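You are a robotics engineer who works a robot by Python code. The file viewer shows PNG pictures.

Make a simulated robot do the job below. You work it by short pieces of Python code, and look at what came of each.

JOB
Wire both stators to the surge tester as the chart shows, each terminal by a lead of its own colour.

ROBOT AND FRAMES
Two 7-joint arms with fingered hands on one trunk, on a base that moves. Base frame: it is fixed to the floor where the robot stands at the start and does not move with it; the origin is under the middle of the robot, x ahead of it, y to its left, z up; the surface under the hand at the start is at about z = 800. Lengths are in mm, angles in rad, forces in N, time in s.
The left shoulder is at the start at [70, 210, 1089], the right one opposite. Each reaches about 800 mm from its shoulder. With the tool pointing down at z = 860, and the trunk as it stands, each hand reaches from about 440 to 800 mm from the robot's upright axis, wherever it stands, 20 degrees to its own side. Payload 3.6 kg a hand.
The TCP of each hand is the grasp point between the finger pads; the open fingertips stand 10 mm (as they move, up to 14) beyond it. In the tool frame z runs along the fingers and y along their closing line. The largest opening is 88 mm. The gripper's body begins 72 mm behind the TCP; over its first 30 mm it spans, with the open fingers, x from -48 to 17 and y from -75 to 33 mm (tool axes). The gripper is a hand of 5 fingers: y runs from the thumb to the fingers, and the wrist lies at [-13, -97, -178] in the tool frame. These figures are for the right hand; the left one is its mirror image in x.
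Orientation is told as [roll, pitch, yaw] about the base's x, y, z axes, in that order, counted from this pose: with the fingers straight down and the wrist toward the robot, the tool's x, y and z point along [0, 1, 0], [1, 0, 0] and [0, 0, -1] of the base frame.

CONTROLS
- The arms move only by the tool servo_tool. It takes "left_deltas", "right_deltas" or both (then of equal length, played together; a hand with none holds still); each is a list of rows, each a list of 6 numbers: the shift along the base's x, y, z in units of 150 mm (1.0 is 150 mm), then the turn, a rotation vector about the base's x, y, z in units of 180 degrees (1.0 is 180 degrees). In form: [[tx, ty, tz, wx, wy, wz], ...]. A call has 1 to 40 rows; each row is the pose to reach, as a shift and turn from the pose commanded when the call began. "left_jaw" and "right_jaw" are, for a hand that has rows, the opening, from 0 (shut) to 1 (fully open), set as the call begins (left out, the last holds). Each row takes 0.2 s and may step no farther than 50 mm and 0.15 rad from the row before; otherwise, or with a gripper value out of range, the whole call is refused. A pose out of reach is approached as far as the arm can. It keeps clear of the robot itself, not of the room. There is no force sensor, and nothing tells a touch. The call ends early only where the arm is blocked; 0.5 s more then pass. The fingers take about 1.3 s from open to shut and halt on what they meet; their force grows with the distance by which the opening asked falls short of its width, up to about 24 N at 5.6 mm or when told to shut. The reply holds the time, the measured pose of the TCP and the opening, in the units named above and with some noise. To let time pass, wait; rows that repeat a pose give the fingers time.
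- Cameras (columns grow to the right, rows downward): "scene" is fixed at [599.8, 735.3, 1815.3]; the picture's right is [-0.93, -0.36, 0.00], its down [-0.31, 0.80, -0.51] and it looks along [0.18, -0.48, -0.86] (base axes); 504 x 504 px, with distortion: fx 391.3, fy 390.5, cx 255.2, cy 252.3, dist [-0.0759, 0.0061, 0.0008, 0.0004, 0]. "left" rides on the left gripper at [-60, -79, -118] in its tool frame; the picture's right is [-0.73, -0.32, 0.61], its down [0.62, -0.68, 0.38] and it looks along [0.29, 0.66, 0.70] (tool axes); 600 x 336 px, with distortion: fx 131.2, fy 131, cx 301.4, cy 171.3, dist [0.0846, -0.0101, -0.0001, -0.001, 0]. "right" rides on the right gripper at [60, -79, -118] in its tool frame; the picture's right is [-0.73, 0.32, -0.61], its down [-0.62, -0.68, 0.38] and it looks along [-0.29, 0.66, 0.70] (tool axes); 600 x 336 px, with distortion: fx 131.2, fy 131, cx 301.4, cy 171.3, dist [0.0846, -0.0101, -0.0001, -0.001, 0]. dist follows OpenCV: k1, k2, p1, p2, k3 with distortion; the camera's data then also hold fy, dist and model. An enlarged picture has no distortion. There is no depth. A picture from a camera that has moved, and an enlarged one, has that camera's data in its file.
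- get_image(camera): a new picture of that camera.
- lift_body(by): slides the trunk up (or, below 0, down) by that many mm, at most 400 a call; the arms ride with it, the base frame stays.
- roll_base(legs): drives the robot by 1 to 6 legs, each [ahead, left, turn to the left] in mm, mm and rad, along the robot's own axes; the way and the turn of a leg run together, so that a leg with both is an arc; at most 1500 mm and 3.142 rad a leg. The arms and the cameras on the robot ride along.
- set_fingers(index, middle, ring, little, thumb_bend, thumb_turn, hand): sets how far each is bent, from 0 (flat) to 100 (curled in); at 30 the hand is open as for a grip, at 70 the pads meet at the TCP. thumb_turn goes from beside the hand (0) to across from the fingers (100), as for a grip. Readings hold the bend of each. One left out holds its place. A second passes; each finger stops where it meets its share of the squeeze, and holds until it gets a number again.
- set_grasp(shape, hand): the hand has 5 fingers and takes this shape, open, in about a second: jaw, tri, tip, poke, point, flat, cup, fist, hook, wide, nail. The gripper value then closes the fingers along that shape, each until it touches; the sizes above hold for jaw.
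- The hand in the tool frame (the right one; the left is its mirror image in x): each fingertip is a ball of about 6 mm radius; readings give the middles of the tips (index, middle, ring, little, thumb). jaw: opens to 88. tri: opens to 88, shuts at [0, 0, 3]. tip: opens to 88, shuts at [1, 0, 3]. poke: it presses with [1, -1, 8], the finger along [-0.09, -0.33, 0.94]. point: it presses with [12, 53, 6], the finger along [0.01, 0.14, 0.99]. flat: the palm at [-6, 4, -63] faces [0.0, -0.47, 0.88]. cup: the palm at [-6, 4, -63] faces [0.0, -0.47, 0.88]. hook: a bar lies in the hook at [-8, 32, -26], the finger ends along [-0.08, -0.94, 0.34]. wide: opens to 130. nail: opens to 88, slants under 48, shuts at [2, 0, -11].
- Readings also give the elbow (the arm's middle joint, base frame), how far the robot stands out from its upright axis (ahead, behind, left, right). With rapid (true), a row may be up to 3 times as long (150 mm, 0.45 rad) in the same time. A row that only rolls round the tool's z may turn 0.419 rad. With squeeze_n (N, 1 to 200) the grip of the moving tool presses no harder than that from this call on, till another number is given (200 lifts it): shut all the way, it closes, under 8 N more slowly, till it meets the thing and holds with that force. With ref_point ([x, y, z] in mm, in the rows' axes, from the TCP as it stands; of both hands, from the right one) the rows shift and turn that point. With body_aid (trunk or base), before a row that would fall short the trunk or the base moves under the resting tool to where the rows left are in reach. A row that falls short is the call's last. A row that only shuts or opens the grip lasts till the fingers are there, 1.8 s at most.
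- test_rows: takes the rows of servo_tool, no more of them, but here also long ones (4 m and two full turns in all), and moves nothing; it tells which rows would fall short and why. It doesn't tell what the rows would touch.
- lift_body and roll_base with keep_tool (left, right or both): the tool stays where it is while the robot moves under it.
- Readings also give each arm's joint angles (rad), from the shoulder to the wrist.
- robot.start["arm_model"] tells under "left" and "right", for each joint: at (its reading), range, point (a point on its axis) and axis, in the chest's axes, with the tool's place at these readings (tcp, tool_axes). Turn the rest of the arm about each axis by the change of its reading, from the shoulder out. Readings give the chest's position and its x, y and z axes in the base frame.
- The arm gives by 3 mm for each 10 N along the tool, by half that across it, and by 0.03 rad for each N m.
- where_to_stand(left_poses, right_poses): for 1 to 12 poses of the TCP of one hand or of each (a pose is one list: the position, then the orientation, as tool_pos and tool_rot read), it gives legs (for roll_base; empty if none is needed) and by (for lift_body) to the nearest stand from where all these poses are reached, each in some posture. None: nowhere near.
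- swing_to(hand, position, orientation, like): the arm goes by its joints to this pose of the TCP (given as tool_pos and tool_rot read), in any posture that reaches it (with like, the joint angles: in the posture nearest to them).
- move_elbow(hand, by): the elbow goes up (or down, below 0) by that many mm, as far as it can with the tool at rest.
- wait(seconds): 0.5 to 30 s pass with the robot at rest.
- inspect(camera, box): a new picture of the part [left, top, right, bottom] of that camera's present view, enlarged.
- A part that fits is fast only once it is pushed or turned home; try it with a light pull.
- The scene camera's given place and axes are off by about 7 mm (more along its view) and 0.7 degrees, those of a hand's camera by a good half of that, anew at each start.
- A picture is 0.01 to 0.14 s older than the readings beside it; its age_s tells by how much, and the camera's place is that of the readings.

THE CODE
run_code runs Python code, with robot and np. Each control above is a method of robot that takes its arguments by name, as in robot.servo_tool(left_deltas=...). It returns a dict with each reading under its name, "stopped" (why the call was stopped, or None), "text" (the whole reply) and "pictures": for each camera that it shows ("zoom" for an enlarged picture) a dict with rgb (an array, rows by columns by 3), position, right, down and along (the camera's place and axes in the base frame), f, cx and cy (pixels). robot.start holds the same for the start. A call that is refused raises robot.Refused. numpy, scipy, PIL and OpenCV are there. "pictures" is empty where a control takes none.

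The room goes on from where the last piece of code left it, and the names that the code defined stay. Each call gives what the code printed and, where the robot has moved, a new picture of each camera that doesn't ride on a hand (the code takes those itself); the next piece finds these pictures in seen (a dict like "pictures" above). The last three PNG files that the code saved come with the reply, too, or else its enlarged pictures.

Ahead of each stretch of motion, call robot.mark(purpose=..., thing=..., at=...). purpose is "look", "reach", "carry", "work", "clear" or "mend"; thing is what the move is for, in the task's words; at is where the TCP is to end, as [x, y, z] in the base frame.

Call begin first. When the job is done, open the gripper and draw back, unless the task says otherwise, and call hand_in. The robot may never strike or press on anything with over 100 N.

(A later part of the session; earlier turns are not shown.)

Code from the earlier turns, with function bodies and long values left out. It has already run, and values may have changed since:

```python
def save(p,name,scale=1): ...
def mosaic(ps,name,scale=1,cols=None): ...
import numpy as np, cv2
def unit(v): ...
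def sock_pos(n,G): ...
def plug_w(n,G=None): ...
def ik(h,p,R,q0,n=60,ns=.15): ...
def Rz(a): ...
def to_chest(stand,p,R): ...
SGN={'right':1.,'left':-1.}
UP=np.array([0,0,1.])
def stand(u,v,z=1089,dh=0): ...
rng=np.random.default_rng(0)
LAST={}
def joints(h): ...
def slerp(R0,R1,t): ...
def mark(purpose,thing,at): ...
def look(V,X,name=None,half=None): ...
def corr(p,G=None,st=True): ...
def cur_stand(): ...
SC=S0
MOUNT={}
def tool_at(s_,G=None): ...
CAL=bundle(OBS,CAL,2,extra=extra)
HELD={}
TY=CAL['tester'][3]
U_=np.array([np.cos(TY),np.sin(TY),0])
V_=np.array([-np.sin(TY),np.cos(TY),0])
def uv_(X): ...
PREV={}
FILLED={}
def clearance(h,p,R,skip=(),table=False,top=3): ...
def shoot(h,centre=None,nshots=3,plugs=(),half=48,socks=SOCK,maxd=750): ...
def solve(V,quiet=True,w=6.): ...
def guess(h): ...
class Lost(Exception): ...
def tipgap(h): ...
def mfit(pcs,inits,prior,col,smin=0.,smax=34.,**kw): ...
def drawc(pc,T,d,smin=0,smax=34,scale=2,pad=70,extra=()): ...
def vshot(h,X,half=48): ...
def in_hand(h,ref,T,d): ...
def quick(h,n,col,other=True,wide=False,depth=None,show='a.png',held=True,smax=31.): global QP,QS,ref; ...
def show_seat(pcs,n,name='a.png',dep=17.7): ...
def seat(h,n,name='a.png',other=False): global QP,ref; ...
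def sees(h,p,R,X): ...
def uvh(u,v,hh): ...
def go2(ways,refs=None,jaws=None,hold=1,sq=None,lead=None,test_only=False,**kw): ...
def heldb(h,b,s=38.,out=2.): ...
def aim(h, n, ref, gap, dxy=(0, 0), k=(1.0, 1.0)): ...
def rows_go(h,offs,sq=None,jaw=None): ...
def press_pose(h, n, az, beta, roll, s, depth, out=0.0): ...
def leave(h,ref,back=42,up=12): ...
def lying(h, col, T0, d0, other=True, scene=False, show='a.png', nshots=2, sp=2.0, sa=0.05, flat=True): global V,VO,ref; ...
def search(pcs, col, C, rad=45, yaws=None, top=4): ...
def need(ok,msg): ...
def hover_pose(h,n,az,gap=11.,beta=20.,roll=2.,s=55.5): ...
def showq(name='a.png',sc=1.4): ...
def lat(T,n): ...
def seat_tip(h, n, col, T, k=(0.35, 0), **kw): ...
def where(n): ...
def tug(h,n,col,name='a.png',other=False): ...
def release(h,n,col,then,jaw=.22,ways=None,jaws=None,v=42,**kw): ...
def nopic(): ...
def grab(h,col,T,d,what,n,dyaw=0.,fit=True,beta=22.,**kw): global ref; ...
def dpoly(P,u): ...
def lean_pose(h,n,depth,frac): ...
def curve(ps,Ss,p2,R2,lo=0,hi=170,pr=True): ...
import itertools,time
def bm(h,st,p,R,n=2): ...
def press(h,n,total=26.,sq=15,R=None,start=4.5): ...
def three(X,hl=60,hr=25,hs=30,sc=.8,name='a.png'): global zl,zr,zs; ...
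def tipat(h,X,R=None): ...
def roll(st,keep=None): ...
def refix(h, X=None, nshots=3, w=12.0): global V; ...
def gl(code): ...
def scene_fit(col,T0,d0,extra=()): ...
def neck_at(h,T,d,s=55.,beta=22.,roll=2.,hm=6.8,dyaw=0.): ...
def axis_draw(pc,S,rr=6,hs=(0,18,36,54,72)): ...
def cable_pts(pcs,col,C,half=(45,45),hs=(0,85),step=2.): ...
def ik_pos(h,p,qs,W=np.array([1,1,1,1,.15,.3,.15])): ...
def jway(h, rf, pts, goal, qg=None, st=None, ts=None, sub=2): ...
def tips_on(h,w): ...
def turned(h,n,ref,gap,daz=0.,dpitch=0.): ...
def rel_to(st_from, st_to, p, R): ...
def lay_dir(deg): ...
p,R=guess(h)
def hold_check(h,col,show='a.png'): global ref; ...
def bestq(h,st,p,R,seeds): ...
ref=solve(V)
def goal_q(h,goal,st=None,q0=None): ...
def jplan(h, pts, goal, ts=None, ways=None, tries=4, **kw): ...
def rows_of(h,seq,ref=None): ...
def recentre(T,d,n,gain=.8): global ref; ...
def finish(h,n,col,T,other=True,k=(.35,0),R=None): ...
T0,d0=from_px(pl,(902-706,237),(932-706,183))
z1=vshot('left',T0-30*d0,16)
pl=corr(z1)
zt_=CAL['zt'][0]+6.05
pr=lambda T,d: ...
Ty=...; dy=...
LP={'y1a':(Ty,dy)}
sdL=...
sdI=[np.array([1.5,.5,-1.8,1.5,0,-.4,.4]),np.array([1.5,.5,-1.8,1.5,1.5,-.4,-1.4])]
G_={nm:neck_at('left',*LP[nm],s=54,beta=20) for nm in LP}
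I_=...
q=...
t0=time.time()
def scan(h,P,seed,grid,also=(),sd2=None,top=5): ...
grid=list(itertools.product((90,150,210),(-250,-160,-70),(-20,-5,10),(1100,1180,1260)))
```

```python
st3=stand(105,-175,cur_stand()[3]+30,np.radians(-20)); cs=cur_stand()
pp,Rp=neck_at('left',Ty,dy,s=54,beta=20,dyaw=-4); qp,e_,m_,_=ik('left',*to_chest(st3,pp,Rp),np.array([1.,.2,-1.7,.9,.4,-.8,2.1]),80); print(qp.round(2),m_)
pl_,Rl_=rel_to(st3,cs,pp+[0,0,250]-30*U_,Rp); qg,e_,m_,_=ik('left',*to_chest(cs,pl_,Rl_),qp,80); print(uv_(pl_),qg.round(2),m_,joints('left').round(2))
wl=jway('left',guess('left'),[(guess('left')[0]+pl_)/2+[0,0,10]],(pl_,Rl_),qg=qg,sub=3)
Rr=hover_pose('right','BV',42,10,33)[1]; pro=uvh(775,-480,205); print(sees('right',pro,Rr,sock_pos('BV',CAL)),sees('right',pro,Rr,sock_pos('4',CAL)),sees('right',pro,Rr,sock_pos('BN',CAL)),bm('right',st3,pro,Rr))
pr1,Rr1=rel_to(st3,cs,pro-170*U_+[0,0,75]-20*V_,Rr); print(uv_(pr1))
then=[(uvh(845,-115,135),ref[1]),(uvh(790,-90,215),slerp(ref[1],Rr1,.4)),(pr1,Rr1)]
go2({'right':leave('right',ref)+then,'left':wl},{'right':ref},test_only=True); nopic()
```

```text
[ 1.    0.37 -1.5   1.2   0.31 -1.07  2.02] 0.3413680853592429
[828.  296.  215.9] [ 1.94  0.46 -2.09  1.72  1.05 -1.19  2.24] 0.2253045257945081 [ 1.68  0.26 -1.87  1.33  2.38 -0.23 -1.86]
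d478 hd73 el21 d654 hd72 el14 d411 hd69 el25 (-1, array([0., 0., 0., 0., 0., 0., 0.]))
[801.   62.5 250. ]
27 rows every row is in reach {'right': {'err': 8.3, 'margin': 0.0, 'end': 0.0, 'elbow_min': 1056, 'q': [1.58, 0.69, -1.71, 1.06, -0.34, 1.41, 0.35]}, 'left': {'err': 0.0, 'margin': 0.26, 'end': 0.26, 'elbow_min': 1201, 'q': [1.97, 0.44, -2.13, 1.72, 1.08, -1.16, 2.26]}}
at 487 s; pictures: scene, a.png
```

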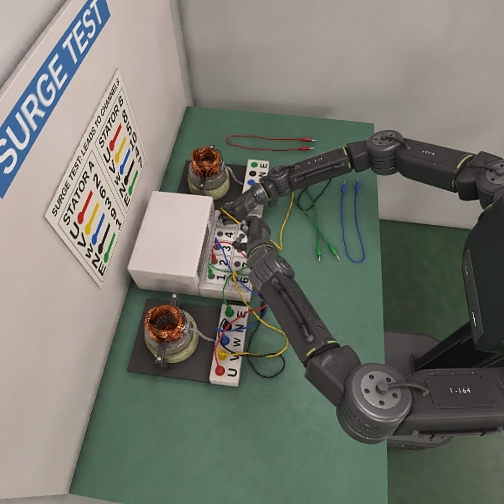

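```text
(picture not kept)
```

```python
src='''
def observer(h,st,targets,hd=(45,75),el=(16,33),box=((600,850),(-620,-350),(150,280)),azs=(-25,-10,5,20),pitches=(25,40),seed=None,avoid=(),top=3,amin=170):
    out=[]; seed=joints(h) if seed is None else seed; Rs={(az,be):hover_pose(h,'BV',az,10,be)[1] for az in azs for be in pitches}
    for u in np.arange(box[0][0],box[0][1]+1,40):
      for v in np.arange(box[1][0],box[1][1]+1,40):
        for hh in np.arange(box[2][0],box[2][1]+1,40):
          p=uvh(u,v,hh)
          for key,R in Rs.items():
            c=p+R@MOUNT[h][0]; pts=np.array([p,c,p+R@np.array([SGN[h]*-13,-97,-178.])])
            if any(np.linalg.norm(pts-a,axis=1).min()<amin for a in avoid): continue
            E=np.array(targets)-c; D=np.linalg.norm(E,axis=1); H=np.degrees(np.arctan2(E@V_,E@U_)); L=np.degrees(np.arcsin(-E[:,2]/D))
            if H.min()<hd[0] or H.max()>hd[1] or L.min()<el[0] or L.max()>el[1]: continue
            out.append((D.max(),p,R,(u,v,hh)+key))
    out.sort(key=lambda t:t[0]); got=[]
    for D,p,R,key in out[:400]:
        s=[sees(h,p,R,X) for X in targets]
        if any(x in('out','hid') for x in s) or clearance(h,p,R,top=1)[0][0]<40: continue
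        q,e,m,P=ik(h,*to_chest(st,p,R),seed,50)
        if e<1 and m>.3:
            el_=uv_(np.array([st[0],st[1],st[3]])+Rz(st[2])@P[3]); print('  ',key,s,round(m,2),'elbow',el_.round()); got.append((p,R))
            if len(got)>=top: break
    return got
'''
open('lib20.py','a').write(src); exec(src)
t0=time.time()
pw=pp+Rp@np.array([13,-97,-178.])
G=observer('right',st3,[sock_pos('BV',CAL),sock_pos('BN',CAL)],hd=(40,78),avoid=[pp,pp+Rp@MOUNT['left'][0],pw,sock_pos('BN',CAL)+[0,0,60]],seed=np.array([1.6,.6,-1.9,1.3,-.3,.5,.5]))
print(time.time()-t0); nopic()
```

```text
(np.int64(800), np.int64(-420), np.int64(190), -10, 40) ['d384 hd53 el27', 'd333 hd44 el31'] 0.58 elbow [ 374. -526.  383.]
   (np.int64(800), np.int64(-420), np.int64(230), -10, 25) ['d387 hd53 el27', 'd337 hd43 el32'] 0.72 elbow [ 354. -562.  385.]
   (np.int64(800), np.int64(-420), np.int64(190), 5, 25) ['d388 hd59 el21', 'd330 hd51 el25'] 0.53 elbow [ 369. -520.  341.]
0.42981410026550293
at 487 s; pictures: a.png
```

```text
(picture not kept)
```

```python
pro,Rr=G[2]; cs=cur_stand(); st3=stand(100,-170,cs[3],np.radians(-20))
qp,e_,m_,_=ik('left',*to_chest(st3,pp,Rp),np.array([1.3,.3,-1.9,1.2,.5,-.9,2.1]),80); print(qp.round(2),m_)
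pl_,Rl_=rel_to(st3,cs,pp+[0,0,240]-40*U_,Rp); qg,e_,m_,_=ik('left',*to_chest(cs,pl_,Rl_),qp,80); print(uv_(pl_),qg.round(2),m_)
wl=jway('left',guess('left'),[(guess('left')[0]+pl_)/2+[0,0,10]],(pl_,Rl_),qg=qg,sub=3)
pr1,Rr1=rel_to(st3,cs,pro-185*U_+[0,0,55]-50*V_,Rr); print(uv_(pr1))
then=[(uvh(845,-115,135),ref[1]),(uvh(790,-90,215),slerp(ref[1],Rr1,.4)),(pr1,Rr1)]
go2({'right':leave('right',ref)+then,'left':wl},{'right':ref},test_only=True)
r=release('right','5','y',then,jaw=.22,ways={'left':wl}); need(r is not None,'reach')
print(LAST['stands out']); a=look(SC,uvh(760,-180,0),None,90); save(a,'a.png')
```

```text
[ 1.13  0.39 -1.63  1.26  0.43 -1.09  2.07] 0.32006393875919104
[825.1 289.5 235.9] [ 2.01  0.44 -2.11  1.73  1.12 -1.18  2.24] 0.23264370405561863
[806.4  91.1 245. ]
27 rows every row is in reach {'right': {'err': 0.0, 'margin': 0.7, 'end': 0.76, 'elbow_min': 1056, 'q': [1.51, 0.97, -1.66, 1.76, -0.6, 0.39, 0.76]}, 'left': {'err': 0.0, 'margin': 0.26, 'end': 0.26, 'elbow_min': 1201, 'q': [2.03, 0.42, -2.15, 1.73, 1.14, -1.16, 2.25]}}
  t 488.3 asked [ 0.   0.  -1.5] moved [ 0.2  0.2 -0.3] thumb [1.6, -15.6, -10.5] gap 32.2 
28 rows right t 494.1 off [-0.6  1.2  2.6] q [ 1.65  0.97 -1.82  1.79 -0.42  0.33  0.64] gap 31.0 
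28 rows left t 494.1 off [-1.3 -0.7  1.7] q [ 2.08  0.41 -2.18  1.75  1.16 -1.14  2.26] gap 33.1 
[644.0, 267.0, 383.0, 519.0]
at 494 s; pictures: scene, a.png
```

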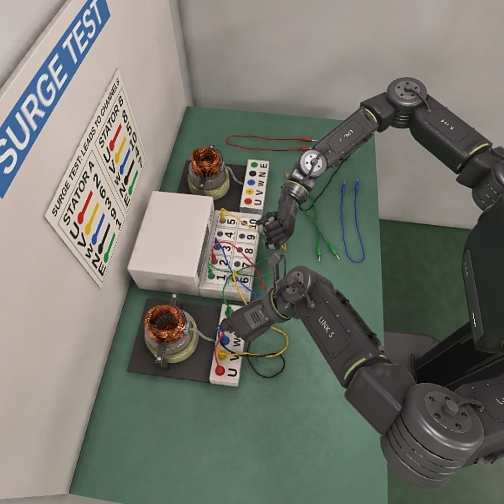

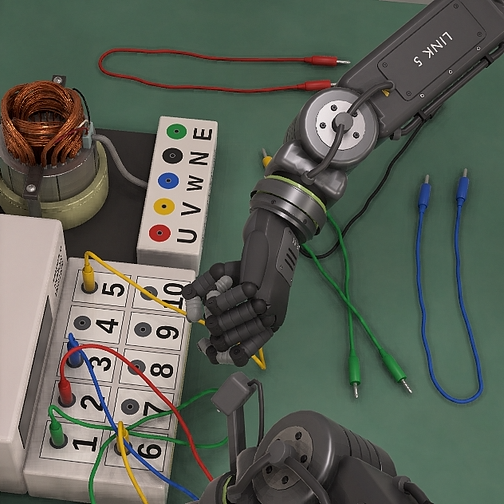

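```python
mark('reach','other plug of the yellow lead for stator B',pp)
roll(st3); refix('right',sock_pos('BW',CAL)); 
h='left'; V=shoot(h,None,2); ref=solve(V); print(V['saw'],PREV[h].round(3),uv_(ref[0]))
Ty,dy=lying(h,'y',Ty,dy,other=True,scene=False,flat=False)
zl=vshot('left',Ty-70*dy,45); zr=vshot('right',Ty-70*dy,32); mosaic([zl['rgb'],zr['rgb']],'b.png')
```

```text
rolled [ -55.38 -382.17   -0.35] t 497.0 now u,v [  97.5 -165. ] hd -20.7 z 1179 
  base off [ 1.9784 -1.3956  0.0011] hand [ 0.004 -0.056 -0.185 -0.     0.     0.   ] ['5', 'BE', 'BN', 'BU', 'BW'] rms 0.19
  base off [ 2.0915 -2.1186  0.0021] hand [ 0.001 -0.007 -0.233 -0.     0.     0.   ] ['5', 'BE', 'BN', 'BU', 'BW'] rms 0.16
['BE', 'BN', 'BW'] [ 1.851 -0.812 -0.76   0.001 -0.001  0.003] [ 694.3 -296.5  237.1]
  plug [ 759.9 -338.7    7. ] yaw -67.1 slope 0.0 moved [-1.2  0.3 -0.2] q [0.88 0.49] fix ['BE', 'BN', 'BW'] [0.9 0.8 1.1]
at 497 s; pictures: scene, a.png, b.png
```

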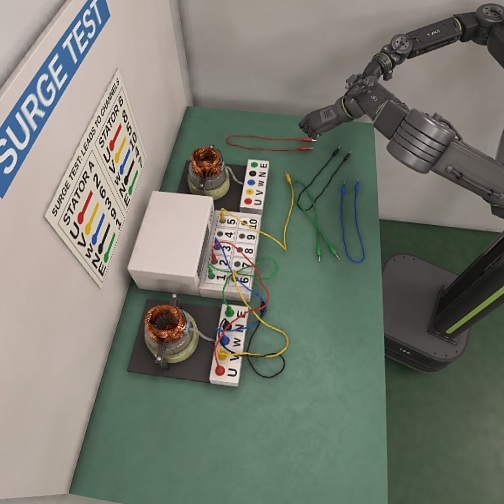

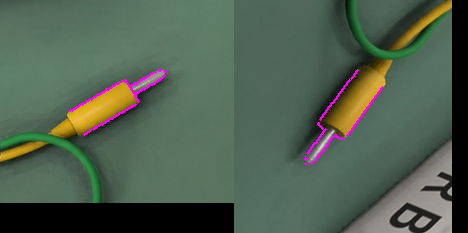

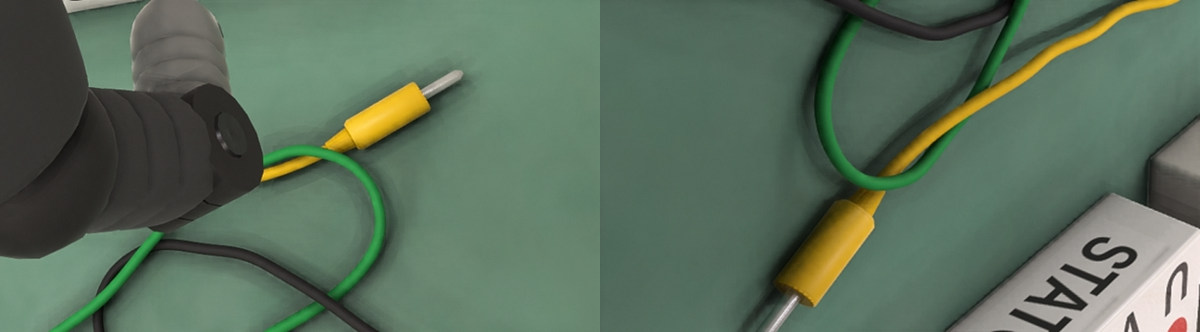

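```python
p1,Rp=neck_at(h,Ty,dy,s=42,beta=20,dyaw=-3)
w=[(p1+[0,0,60],Rp),(p1+[0,0,13],Rp)]
r=go2({h:w,'right':[(pro,Rr)]},{h:ref},jaws={h:.25},v=34,v0=9,v1=4); need(r is not None,'reach')
T,d=lying(h,'y',Ty,dy,other=True,flat=False); p1,Rp=neck_at(h,T,d,s=42,beta=20,dyaw=-3); print((ref[0]-p1).round(1))
pcs=[corr(vshot('left',T-58*d,60)),corr(vshot('right',T-58*d,30))]
g=cable_pts(pcs,'g',T-58*d-[0,0,(T-58*d)[2]-CAL['zt'][0]],half=(45,45),hs=(1,22),step=1.); Xg=T-58*d; Xg[2]=CAL['zt'][0]; Xg=Xg+np.outer(g[:,0],U_)+np.outer(g[:,1],V_)+np.outer(g[:,2],UP)
sg=(T-Xg)@d; lg=(Xg-T)@(-Rp[:,1]*[1,1,0])
for l_ in (0,5,10,15,20,25,30): k=(abs(lg-l_)<1)&(sg<80); print(l_,sg[k].mean().round(1) if k.any() else None,g[k,2].mean().round(1) if k.any() else None)
mosaic([p_['rgb'] for p_ in pcs],'a.png')
```

```text
11 rows left t 500.4 off [ 1.7 -0.9 -0.3] q [ 1.44  0.3  -2.12  1.26  0.7  -0.95  2.34] gap 34.2 
11 rows right t 500.4 off [-0.1 -0.8 -2.5] q [ 1.38  0.14 -1.58  0.52 -0.34  0.76  0.38] gap 31.0 
  plug [ 760.2 -338.4    6.4] yaw -67.3 slope -0.1 moved [ 0.3  0.3 -0.6] q [0.73 0.78] fix ['10', '2', '3', '4', '5', '9', 'BE', 'BN', 'BU', 'BV', 'BW'] [0.3 0.1 0.2]
[0.7 1.2 9.7]
0 None None
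5 None None
10 58.0 15.7
15 None None
20 None None
25 None None
30 None None
at 500 s; pictures: scene, a.png
```

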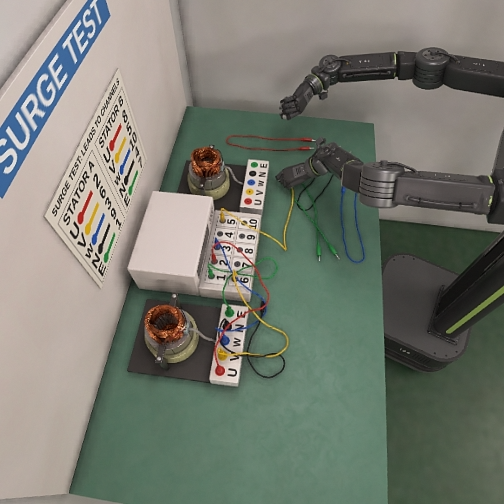

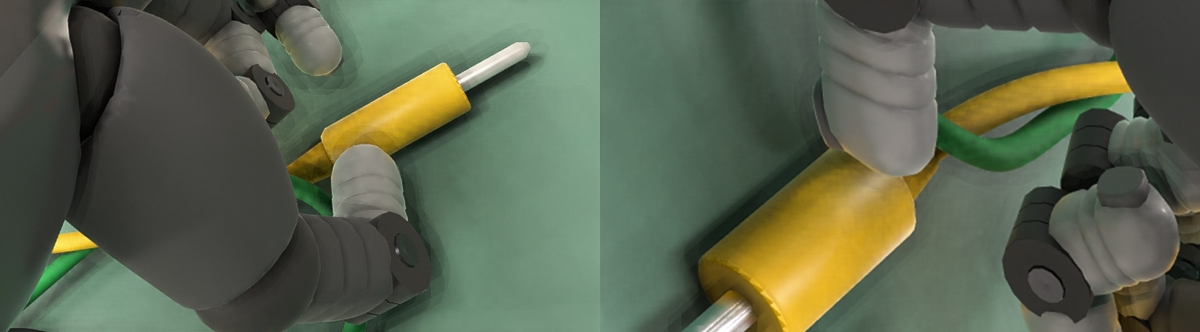

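```python
pp,Rp=neck_at(h,T,d,s=54,beta=20,dyaw=-3)
go2({h:[(p1+[0,0,.5],Rp),(pp,Rp)]},{h:ref},v=5,w=.08,v0=4,v1=2,blend=3)
T,d=lying(h,'y',T,d,other=True,flat=False); pp,Rp=neck_at(h,T,d,s=54,beta=20,dyaw=-3); print((ref[0]-pp).round(1),in_hand(h,ref,T,d)[2])
mosaic([vshot('left',T-58*d,60)['rgb'],vshot('right',T-58*d,30)['rgb']],'a.png')
```

```text
6 rows left t 502.0 off [ 0.9 -1.1 -0.2] q [ 1.43  0.33 -2.12  1.29  0.65 -0.96  2.38] gap 34.2 
  plug [ 749.7 -333.2    6. ] yaw -74.0 slope -2.5 moved [-11.5   2.6  -0.4] q [0.64 0.62] fix ['10', '4', '5', '9', 'BE', 'BN', 'BU', 'BV', 'BW'] [0.3 0.1 0.2]
[ 6.5 -5.9 -1.2] {'beta': 22.5, 'skew': -3.8, 's': 45.8, 'out': 0.3, 'y': -3.8, 'gap': 34.2}
at 502 s; pictures: scene, a.png
```

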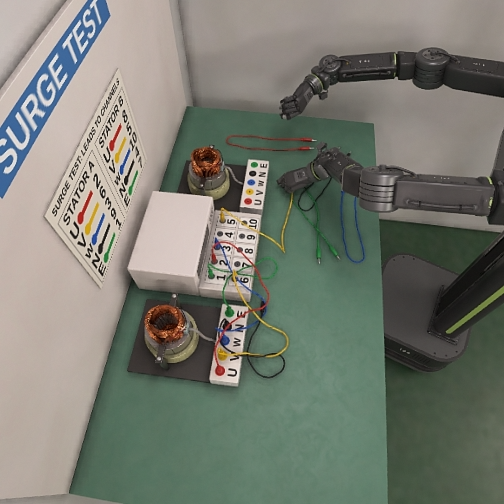

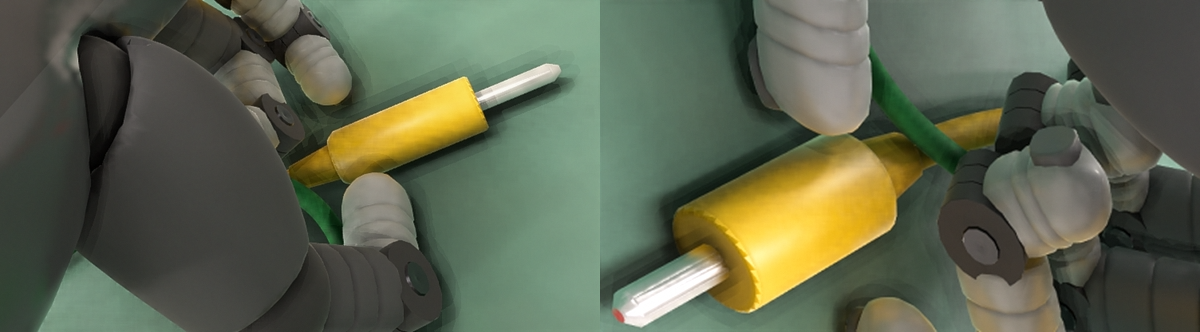

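```python
pp,Rp=neck_at(h,T,d,s=53.5,beta=14,dyaw=0)
go2({h:[(ref[0]+[0,0,8],slerp(ref[1],Rp,.5)),(pp+[0,0,9],Rp),(pp,Rp)]},{h:ref},v=6,w=.08,v0=4,v1=2,blend=2)
T,d=lying(h,'y',T,d,other=True,flat=False); pp,Rp=neck_at(h,T,d,s=53.5,beta=14); print((ref[0]-pp).round(1),in_hand(h,ref,T,d)[2])
mosaic([vshot('left',T-58*d,60)['rgb'],vshot('right',T-58*d,30)['rgb']],'a.png')
```

```text
6 rows left t 503.5 off [-1.6  0.2 -2.1] q [ 1.48  0.32 -2.17  1.31  0.75 -0.96  2.26] gap 35.1 
  plug [ 740.8 -334.     8.8] yaw -82.7 slope 2.9 moved [-8.4 -2.8  2.9] q [0.56 0.58] fix ['10', '4', '5', '9', 'BE', 'BN', 'BU', 'BV', 'BW'] [0.3 0.1 0.3]
[ 1.1 -0.3  2. ] {'beta': 11.0, 'skew': -8.4, 's': 52.8, 'out': 3.1, 'y': -2.2, 'gap': 35.1}
at 504 s; pictures: scene, a.png
```

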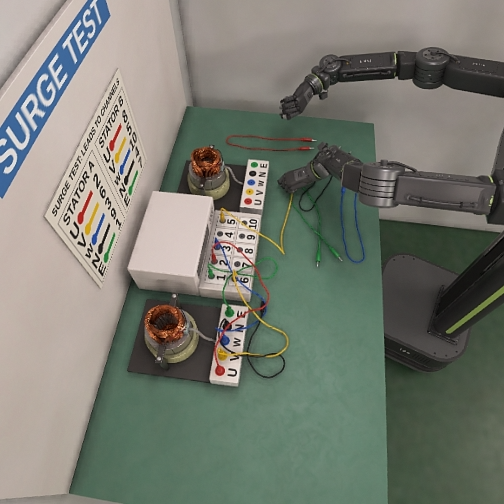

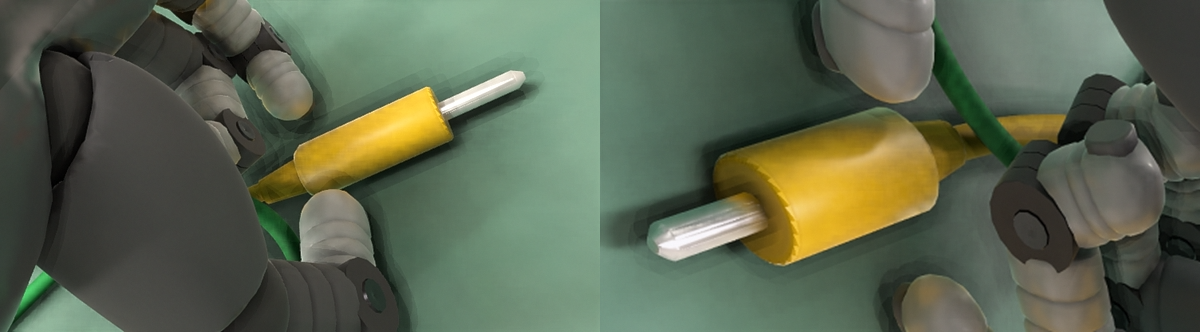

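```python
n='BV'; S=sock_pos(n,CAL)
grab(h,'y',T,d,'yellow plug',n,fit=False,beta=14.,dyaw=5)
p,R=ref; mosaic([vshot('left',p,70)['rgb'],vshot('right',p,34)['rgb']],'b.png')
```

```text
2 rows left t 504.4 off [-0.9 -0.3  0.2] q [ 1.48  0.34 -2.18  1.32  0.73 -0.92  2.22] gap 35.0 
  t 506.1 asked [0. 0. 0.] moved [-0.1 -0.1  0. ] thumb [-2.4, -13.4, -12.2] gap 20.3 
  t 507.2 asked [ 0  0 23] moved [ 0.2  1.9 21.3] thumb [0.0, -12.3, -11.0] gap 17.8 
  lifted {'beta': 12.8, 'skew': -0.3, 's': 55.6, 'out': 1.0, 'y': -3.6, 'gap': 17.8} [0.07]
Traceback (most recent call last):
  File "code300", line 3, in <module>
    grab(h,'y',T,d,'yellow plug',n,fit=False,beta=14.,dyaw=5)
    ~~~~^^^^^^^^^^^^^^^^^^^^^^^^^^^^^^^^^^^^^^^^^^^^^^^^^^^^^
Lost: hold
at 507 s; pictures: scene, a.png
```

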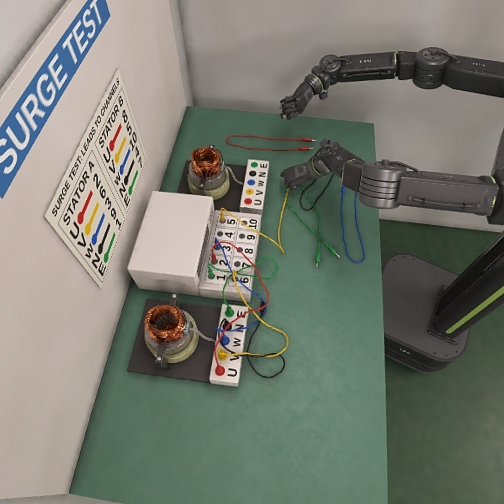

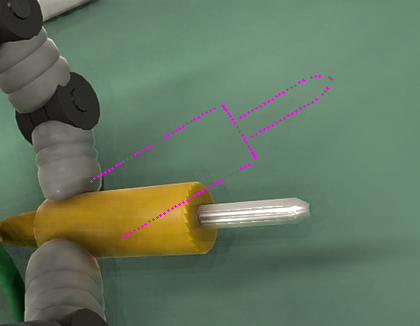

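```python
p,R=ref; zl=vshot('left',p,70); zr=vshot('right',p,34); pcs=[corr(zl),corr(zr)]; ref=tool_at(zl['station']); p,R=ref; C=p+R@pcen(h)
I=[(C+s_*dd,dd) for s_ in (42,47) for b_ in (-10,5,20,35) for sk in (-.5,-.35,-.2) for dd in [R@unit(np.array([-np.cos(np.radians(b_)),sk,np.sin(np.radians(b_))]))]]
T,d,q,sd=mfit(pcs,I,lambda T,d:np.cross(C-T,d)/4,'y',0,44,shift=.6); Tt,dt,info=in_hand(h,ref,T,d); HELD[h]=(Tt,dt); print(info,q,uv_(T),np.degrees(np.arctan2(d[1],d[0])-TY),np.degrees(d[2]))
mosaic([drawc(pc,T,d,0,44,scale=1,pad=200) for pc in pcs]+[look(SC,p,None,45)['rgb']],'a.png')
```

```text
<string>:9: RuntimeWarning: invalid value encountered in arccos
<string>:40: RuntimeWarning: invalid value encountered in cast
{'beta': 3.2, 'skew': -31.2, 's': 48.0, 'out': 1.1, 'y': -1.6, 'gap': 17.8} [0.7868265667454883, 0.6655632522771792] [ 716.7 -323.6   35.5] -109.65724706416019 7.795109468404539
at 507 s; pictures: a.png
```

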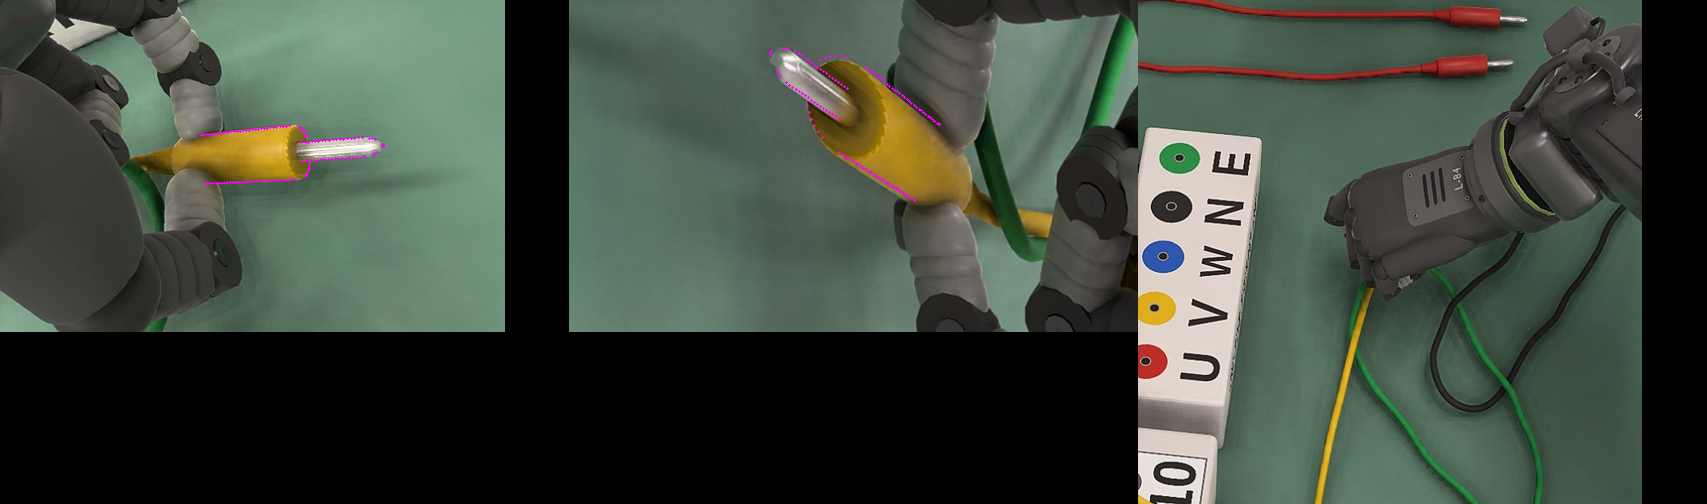

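```python
p,R=ref; C=p+R@pcen(h); dz=CAL['zt'][0]+8.-C[2]
R2=Rz(np.radians(-22))@R; C2=C-48*V_+4*U_+[0,0,dz]; p2=C2-R2@pcen(h)
mark('mend','yellow plug, drawn out of the green loop and set down',p2)
go2({h:[(p*.3+p2*.7+[0,0,6],slerp(R,R2,.7)),(p2+[0,0,4],R2),(p2,R2)]},{h:ref},v=11,w=.1,v0=5,v1=3,blend=6)
print(tipgap(h)); rows_go(h,[[0,0,0.]],jaw=.24); HELD.pop(h,None)
p,R=guess(h); pcs=[corr(vshot('left',p,70)),corr(vshot('right',p,34))]
c=search(pcs,'y',p,35,None,1); T,d=lying(h,'y',*c[0],other=True,flat=False); print(in_hand(h,ref,T,d)[2])
mosaic([drawc(pc,T,d,0,44,scale=1,pad=200) for pc in pcs],'a.png')
```

```text
7 rows left t 509.0 off [-0.9 -1.4 -0.2] q [ 1.46  0.3  -2.14  1.19  0.78 -0.62  1.83] gap 17.8 
17.8
  t 510.6 asked [0. 0. 0.] moved [-0.   0.2 -0.2] thumb [-2.0, -18.4, -10.9] gap 35.8 
  cand 0.99 [ 715. -370.] -116
  plug [ 716.3 -369.2    6.6] yaw -115.8 slope -0.7 moved [1.  0.9 0.6] q [0.81 0.7 ] fix ['BE'] [1.3 0.7 0.7]
{'beta': 14.0, 'skew': -16.0, 's': 46.3, 'out': 1.5, 'y': -1.8, 'gap': 35.8}
at 511 s; pictures: scene, a.png
```

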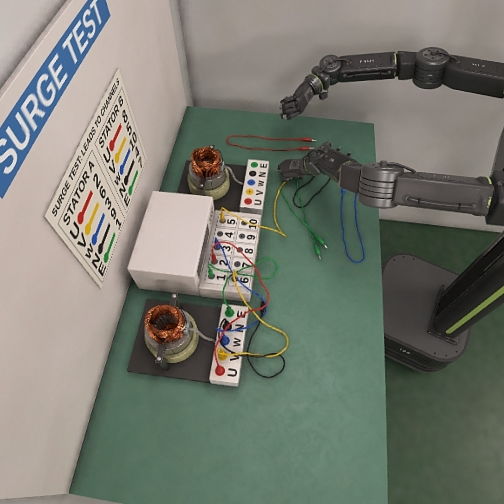

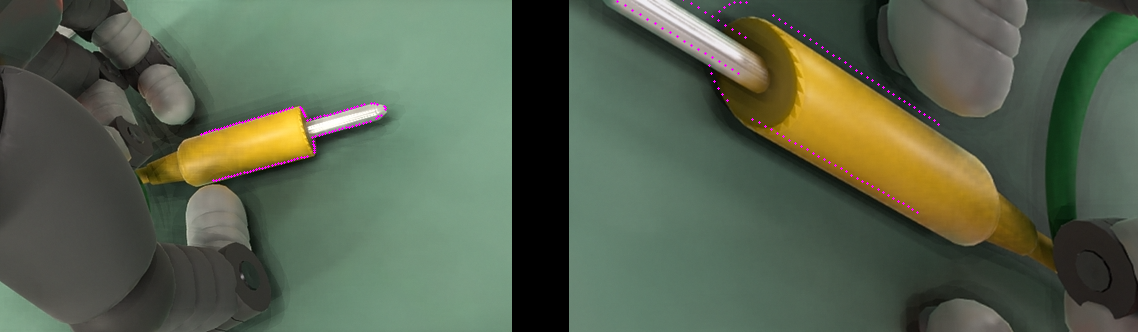

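```python
pp,Rp=neck_at(h,T,d,s=55,beta=12)
mark('reach','other plug of the yellow lead for stator B',pp)
go2({h:[(ref[0]+[0,0,16],ref[1]),(pp+[0,0,16],Rp),(pp+[0,0,1],Rp)]},{h:ref},v=8,w=.1,v0=5,v1=2,blend=3)
T,d=lying(h,'y',T,d,other=True,flat=False,sp=3,sa=.1); print(in_hand(h,ref,T,d)[2])
pcs=[corr(vshot('left',T-50*d,65)),corr(vshot('right',T-50*d,34))]; mosaic([drawc(pc,T,d,0,48,scale=1,pad=200) for pc in pcs],'a.png')
```

```text
8 rows left t 512.6 off [-0.8  1.1 -0. ] q [ 1.43  0.36 -2.1   1.13  1.   -0.43  1.31] gap 34.4 
  NO FIX for L427
  NO FIX for L427
  plug [ 720.3 -368.6   14.1] yaw -112.3 slope 9.3 moved [3.8 1.5 7.5] q [0.81 0.71] fix [] [0. 0. 0.]
{'beta': 2.6, 'skew': 3.7, 's': 54.2, 'out': 4.9, 'y': -0.1, 'gap': 34.4}
at 513 s; pictures: scene, a.png
```

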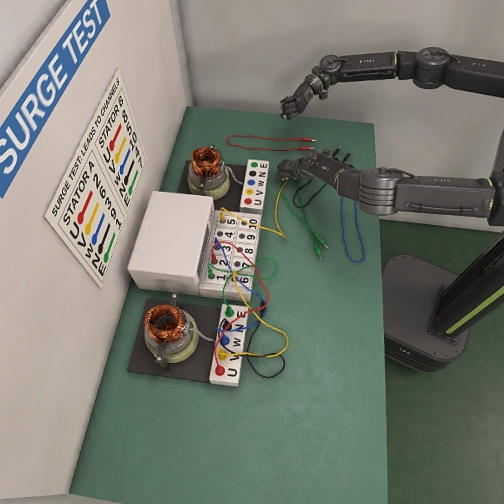

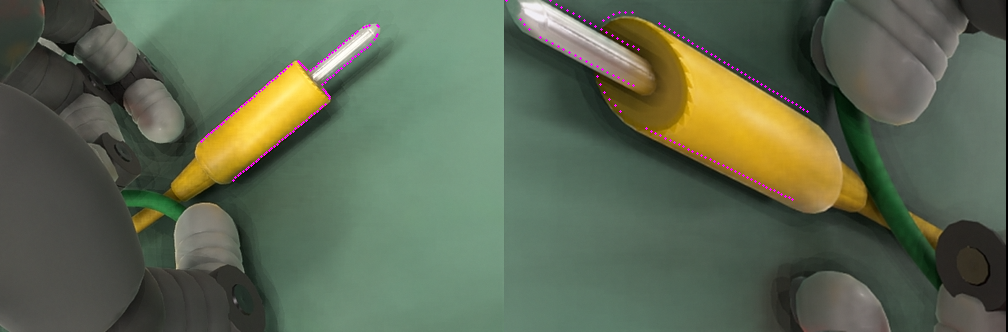

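```python
rows_go(h,[[0,0,-2],[0,0,-3.2]]); rows_go(h,[[0,0,0.]],sq=6,jaw=0)
mark('carry','yellow plug, to '+where(n),S+[0,0,38]); rows_go(h,[[0,0,7],[0,0,15],[0,0,23]],sq=11)
HELD[h]=heldb(h,8,55,2.); info,q=hold_check(h,'y',None)
p,R=ref; T,d=p+R@HELD[h][0],R@HELD[h][1]; pcs=[corr(vshot('left',T-50*d,65)),corr(vshot('right',T-50*d,34))]; mosaic([drawc(pc,T,d,0,48,scale=1,pad=200) for pc in pcs],'a.png')
```

```text
t 513.2 asked [ 0.   0.  -3.2] moved [-0.7  0.3 -0.7] thumb [-1.2, -17.4, -11.6] gap 34.8 
  t 515.2 asked [0. 0. 0.] moved [ 1.1 -0.9 -0.2] thumb [-2.0, -11.4, -12.8] gap 14.7 
  t 516.3 asked [ 0  0 23] moved [-0.1 -1.8 19.3] thumb [-2.4, -10.6, -12.3] gap 12.6 
  hold {'beta': 5.6, 'skew': 3.0, 's': 55.3, 'out': 3.5, 'y': -4.4, 'gap': 12.6} [0.76]
at 516 s; pictures: scene, a.png
```

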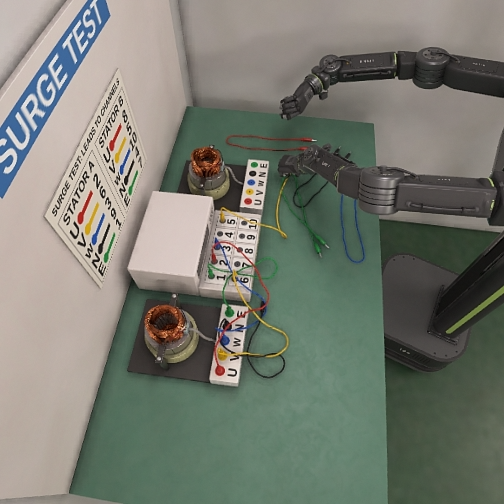

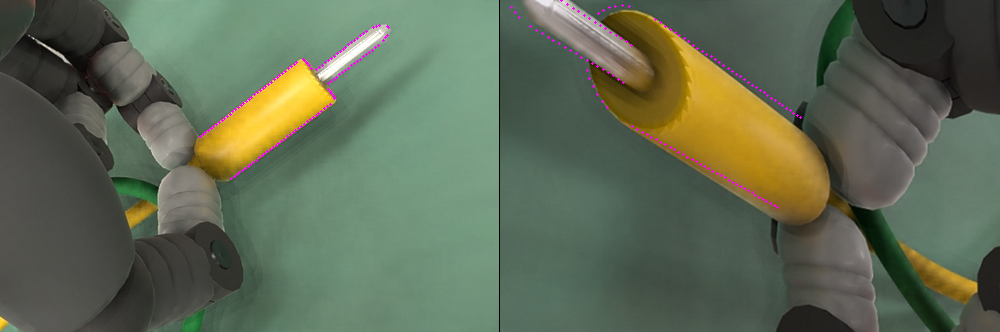

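```python
p,R=ref; pr0,Rr0=guess('right')
w=[(p-45*V_+6*U_+[0,0,6],Rz(np.radians(10))@R),(p-92*V_+16*U_+[0,0,12],Rz(np.radians(22))@R)]
r=go2({h:w,'right':[(pr0+[0,0,85]-35*V_-10*U_,Rr0)]},{h:ref},v=16,w=.1,v0=6,v1=6,lead={h:1}); need(r is not None,'reach')
info,q=hold_check(h,'y',None)
a=look(SC,uvh(720,-280,0),None,62); zr=vshot('right',uvh(740,-330,10),50); mosaic([a['rgb'],zr['rgb']],'a.png')
```

```text
9 rows left t 519.1 off [ 0.7 -0.8 -2.7] q [ 1.39 -0.02 -2.    0.69  1.08 -0.73  1.51] gap 12.6 
9 rows right t 519.1 off [ 1.2  2.7 -0.6] q [ 1.55  0.27 -1.63  0.68 -0.37  0.78  0.56] gap 31.0 
  hold {'beta': 7.6, 'skew': 1.1, 's': 55.6, 'out': 3.4, 'y': -4.4, 'gap': 12.6} [0.83]
at 519 s; pictures: scene, a.png
```

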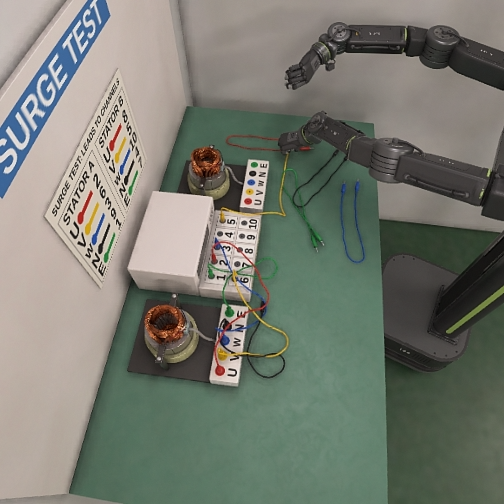

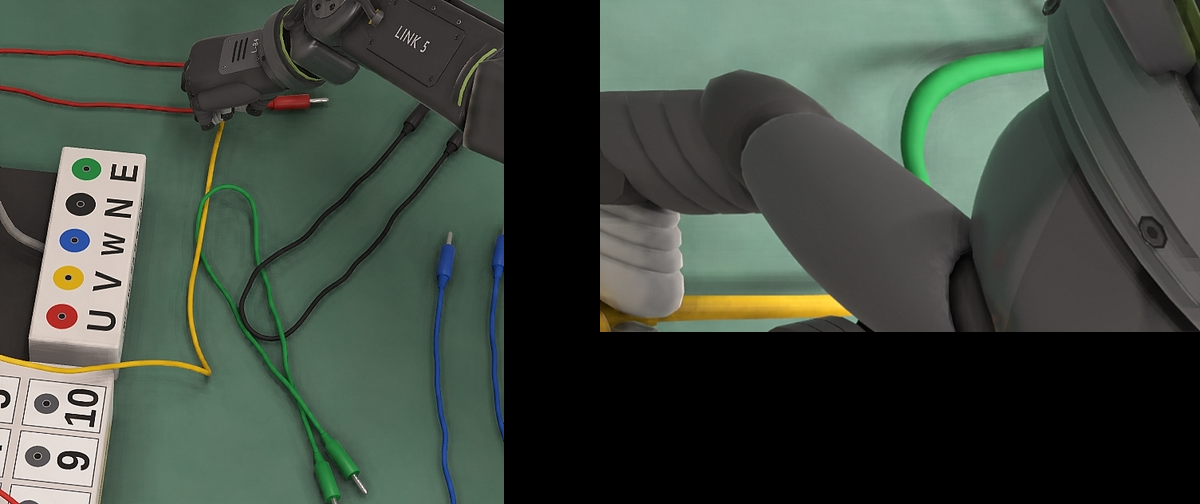

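```python
ph,Rh=hover_pose(h,n,4,13,17)
print(clearance(h,*press_pose(h,n,4,17,2,55.5,18,3.),table=True))
w=jplan(h,[uvh(785,-385,85),uvh(830,-290,135),ph-14*U_-10*V_+[0,0,18]],(ph,Rh),ts=[.1,.6,.96]); print(tips_on(h,w))
r=go2({h:w,'right':[(pro,Rr)]},{h:ref},v=24,w=.11,v0=6,acc=8,v1=3,lead={'right':10}); need(r is not None,'reach')
print(tipgap(h))
try:
    hold_check(h,'y',None); T,d,q=quick(h,n,'y',wide=1,smax=44)
except Lost as e: print(e)
three(S+[0,0,25],65,30,65)
```

```text
[(31.2, 'itip', 'blkB'), (31.9, 'ttip', 'blkB'), (32.6, 'tip_', 'blkB')]
  plan 21 rows, goal [ 1.3   0.68 -1.82  1.21 -0.69 -0.4   0.95] margin 0.39 0.83 clear (41.0, 'lpip', 'blkB', 0)
[[759.0, -454.0, 66.0], [767.0, -439.0, 92.0], [774.0, -383.0, 101.0], [793.0, -323.0, 105.0], [815.0, -271.0, 89.0], [841.0, -216.0, 78.0], [849.0, -209.0, 68.0], [858.0, -202.0, 59.0]]
23 rows left t 524.7 off [-3.3  1.3  0.3] q [ 1.48  0.64 -2.15  1.25 -0.7  -0.52  1.2 ] gap 12.5 
23 rows right t 524.7 off [-1.8 -1.4  1.5] q [ 1.39  0.19 -1.58  0.62 -0.37  0.71  0.42] gap 31.0 
12.5
  hold {'beta': 9.5, 'skew': 1.5, 's': 56.0, 'out': 3.5, 'y': -4.4, 'gap': 12.5} [0.76]
  t 524.7 beta 7.4 skew 0.2 s 55.8 out 6.2 y -2.7 gap 12.5 | tip-socket u,v,z [-5.17  2.65 16.62] top leans [9.4 3.1] q [0.69 0.69] sd [0.27 0.1  0.08] [[('BV', 0.04)], [('BV', 0.04), ('BU', 0.17)]] 1.5+0.8s
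at 525 s; pictures: scene, a.png
```

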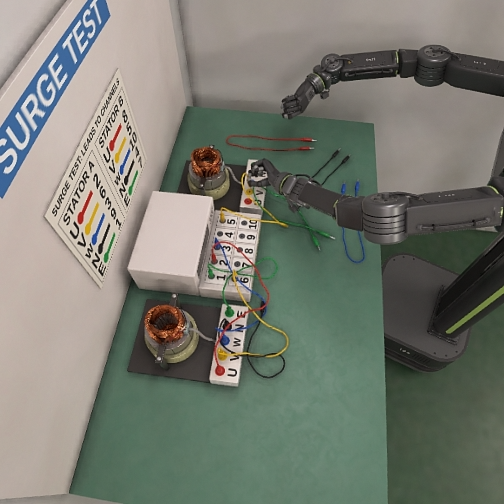

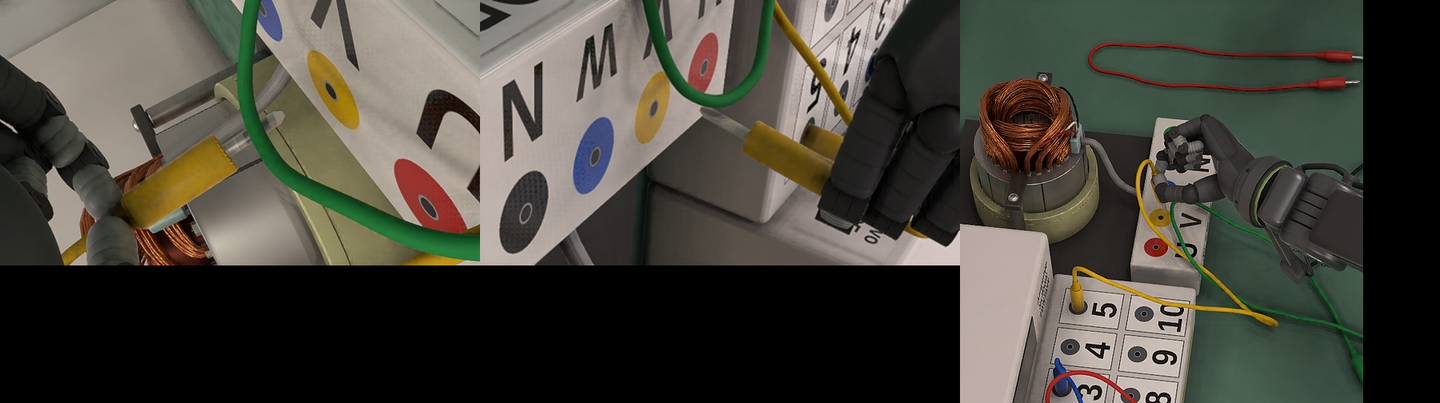

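```python
pcs=[corr(zl),corr(zr)]
g=cable_pts(pcs,'g',S,step=1.,half=(45,40),hs=(2,50)); r_=np.hypot(g[:,0],g[:,1]); print(len(g),g[np.argsort(r_)[:3]].tolist(),r_.min().round(1))
for vv in (-20,-10,0,10,20,30):
    k=g[abs(g[:,1]-vv)<.6]; print(vv,k.mean(0).round(1) if len(k) else None)
nopic()
```

```text
2428 [[-10.0, 1.0, 23.0], [-10.0, 3.0, 24.0], [-10.0, 4.0, 24.0]] 10.0
-20 None
-10 [-16.2 -10.   19.1]
0 [-12.7   0.   24.1]
10 [-14.   10.   26.5]
20 [-19.7  20.   27. ]
30 [-6.4 30.  19.2]
at 525 s; pictures: a.png
```

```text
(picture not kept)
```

```python
src='''
def finish(h,n,col,T,other=True,k=(.35,0),R=None):
    T,d,q=seat_tip(h,n,col,T,k,other=other); S=sock_pos(n,CAL); dep=S[2]-T[2]; e=np.linalg.norm((T+(S[2]-1-T[2])/d[2]*d-S)[:2]); lean=np.degrees(np.arccos(-d[2]))
    if q[0]>.4 and dep<1.2 and e<1.6 and lean>6:
        go2({h:[aim(h,n,ref,-2.8,k=(0,0))]},{h:ref},v=2.5,v0=2,v1=1.5,blend=0); T,d,q=quick(h,n,col,wide=1,smax=44,other=other); showq(); dep=S[2]-T[2]; e=np.linalg.norm((T+(S[2]-1-T[2])/d[2]*d-S)[:2])
    need(q[0]>.4 and ((e<1.1 and dep>(1. if lean>6 else .2)) or (e<2 and dep>2.6)),'tip not in'); recentre(T,d,n)
    press(h,n,26,sq=13,start=max(4.5,dep+1.5),R=R); D=seat(h,n,other=other); mosaic(show_seat(QP,n,None),'a.png',.7); return D
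'''
open('lib20.py','a').write(src); exec(src)
D=finish(h,n,'y',T,k=(0,0))
```

```text
4 rows left t 525.8 off [ 1.5 -2.8 -3. ] q [ 1.43  0.6  -2.12  1.17 -0.76 -0.5   1.25] gap 12.5 
  t 525.8 beta 7.3 skew -0.2 s 55.7 out 6.6 y -2.3 gap 12.5 | tip-socket u,v,z [ 0.25 -1.04  0.25] top leans [9.5 2.8] q [0.71 0.78] sd [0.27 0.09 0.08] [[('BV', 0.01)], [('BV', 0.0), ('BU', 0.02)]] 1.6+0.8s
3 rows left t 526.7 off [ 0.3 -1.6 -0.2] q [ 1.42  0.61 -2.11  1.17 -0.77 -0.5   1.25] gap 12.5 
  t 526.7 beta 7.1 skew -0.3 s 55.6 out 6.3 y -2.6 gap 12.5 | tip-socket u,v,z [-0.16 -0.16 -1.69] top leans [9.8 2.8] q [0.76 0.81] sd [0.28 0.09 0.08] [[('BV', 0.02)], [('BV', 0.01), ('BU', 0.03)]] 1.9+0.9s
9 rows left t 528.7 off [ 1.  -0.5  8.2] q [ 1.37  0.59 -2.09  1.15 -0.8  -0.53  1.26] gap 14.2 
  short 6.7 thumb [-0.2, -11.5, -11.2]
  depth [[(16.05, 4.7), (14.4, 1.26), (13.1, 1.0)], [(17.65, 0.88), (14.15, 0.38), (12.7, 0.33)]] [[], [('BV', 0.02), ('BU', 0.02)]] pinch-socket u,v,z [-5.8 -2.6 39.5] gap 14.2
at 529 s; pictures: scene, a.png
```

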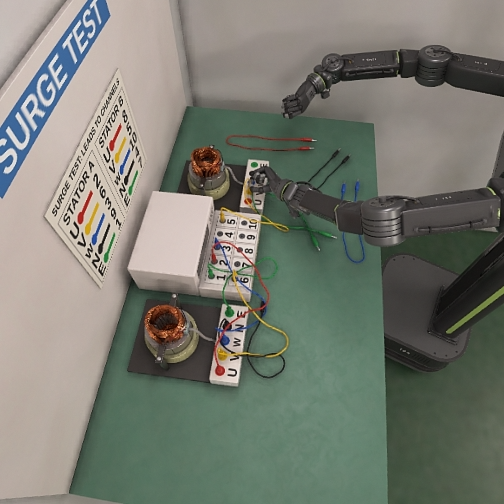

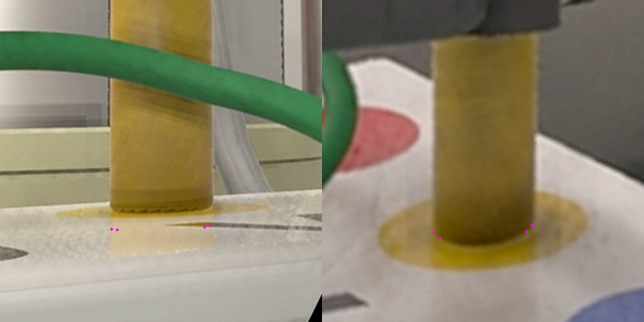

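```python
D=tug(h,n,'y',other=True)
F0=dict(FILLED); FILLED['BN']='k'
for az in (0,7,14,20): print('BW',az,clearance('left',*press_pose('left','BW',az,20,2,55.5,18,3.),top=4))
FILLED.pop('BN')
for az in (5,12,20): print('4',az,clearance('left',*press_pose('left','4',az,22,2,55.5,18,3.),top=3))
for nm in ('k1a','k1b'): LP[nm]=scene_fit('k',*LP[nm])
a=look(SC,uvh(680,-260,0),None,85); zr=vshot('right',uvh(700,-250,10),120); mosaic([cv2.resize(a['rgb'],None,fx=1.3,fy=1.3),zr['rgb']],'a.png')
```

```text
t 529.6 asked [0.  0.  9.7] moved [1.1 1.7 1.1] thumb [-1.3, -9.0, -11.1] gap 11.9 
  depth [[(17.25, 4.37), (16.45, 2.22), (15.4, 1.07)], [(17.5, 0.93), (11.8, 0.34), (15.05, 0.32)]] [[], [('BV', 0.03), ('BU', 0.07)]] pinch-socket u,v,z [-4.3 -1.2 39.8] gap 11.9
BW 0 [(2.3, 'tip_', 'BV'), (2.7, 'tip_', 'BV'), (6.9, 'ipip', 'BN'), (7.8, 'idip', 'BN')]
BW 7 [(2.6, 'ipip', 'BN'), (4.5, 'tip_', 'BV'), (4.6, 'tip_', 'BV'), (4.7, 'mpip', 'BN')]
BW 14 [(-1.6, 'ipip', 'BN'), (2.0, 'mpip', 'BN'), (3.2, 'ipip', 'BN'), (7.1, 'idip', 'BN')]
BW 20 [(-4.9, 'ipip', 'BN'), (0.5, 'mpip', 'BN'), (1.6, 'ipip', 'BN'), (7.5, 'idip', 'BN')]
4 5 [(8.5, 'ipip', '5'), (10.1, 'mpip', '5'), (10.7, 'tip_', '3')]
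4 12 [(4.9, 'ipip', '5'), (7.6, 'mpip', '5'), (8.0, 'ipip', '5')]
4 20 [(1.9, 'ipip', '5'), (5.7, 'ipip', '5'), (5.9, 'mpip', '5')]
   k [ 570.1 -477.6    6. ] -119.4 [0.56]
   k [ 531.4 -455.8    6. ] -121.9 [0.5]
at 530 s; pictures: scene, a.png
```

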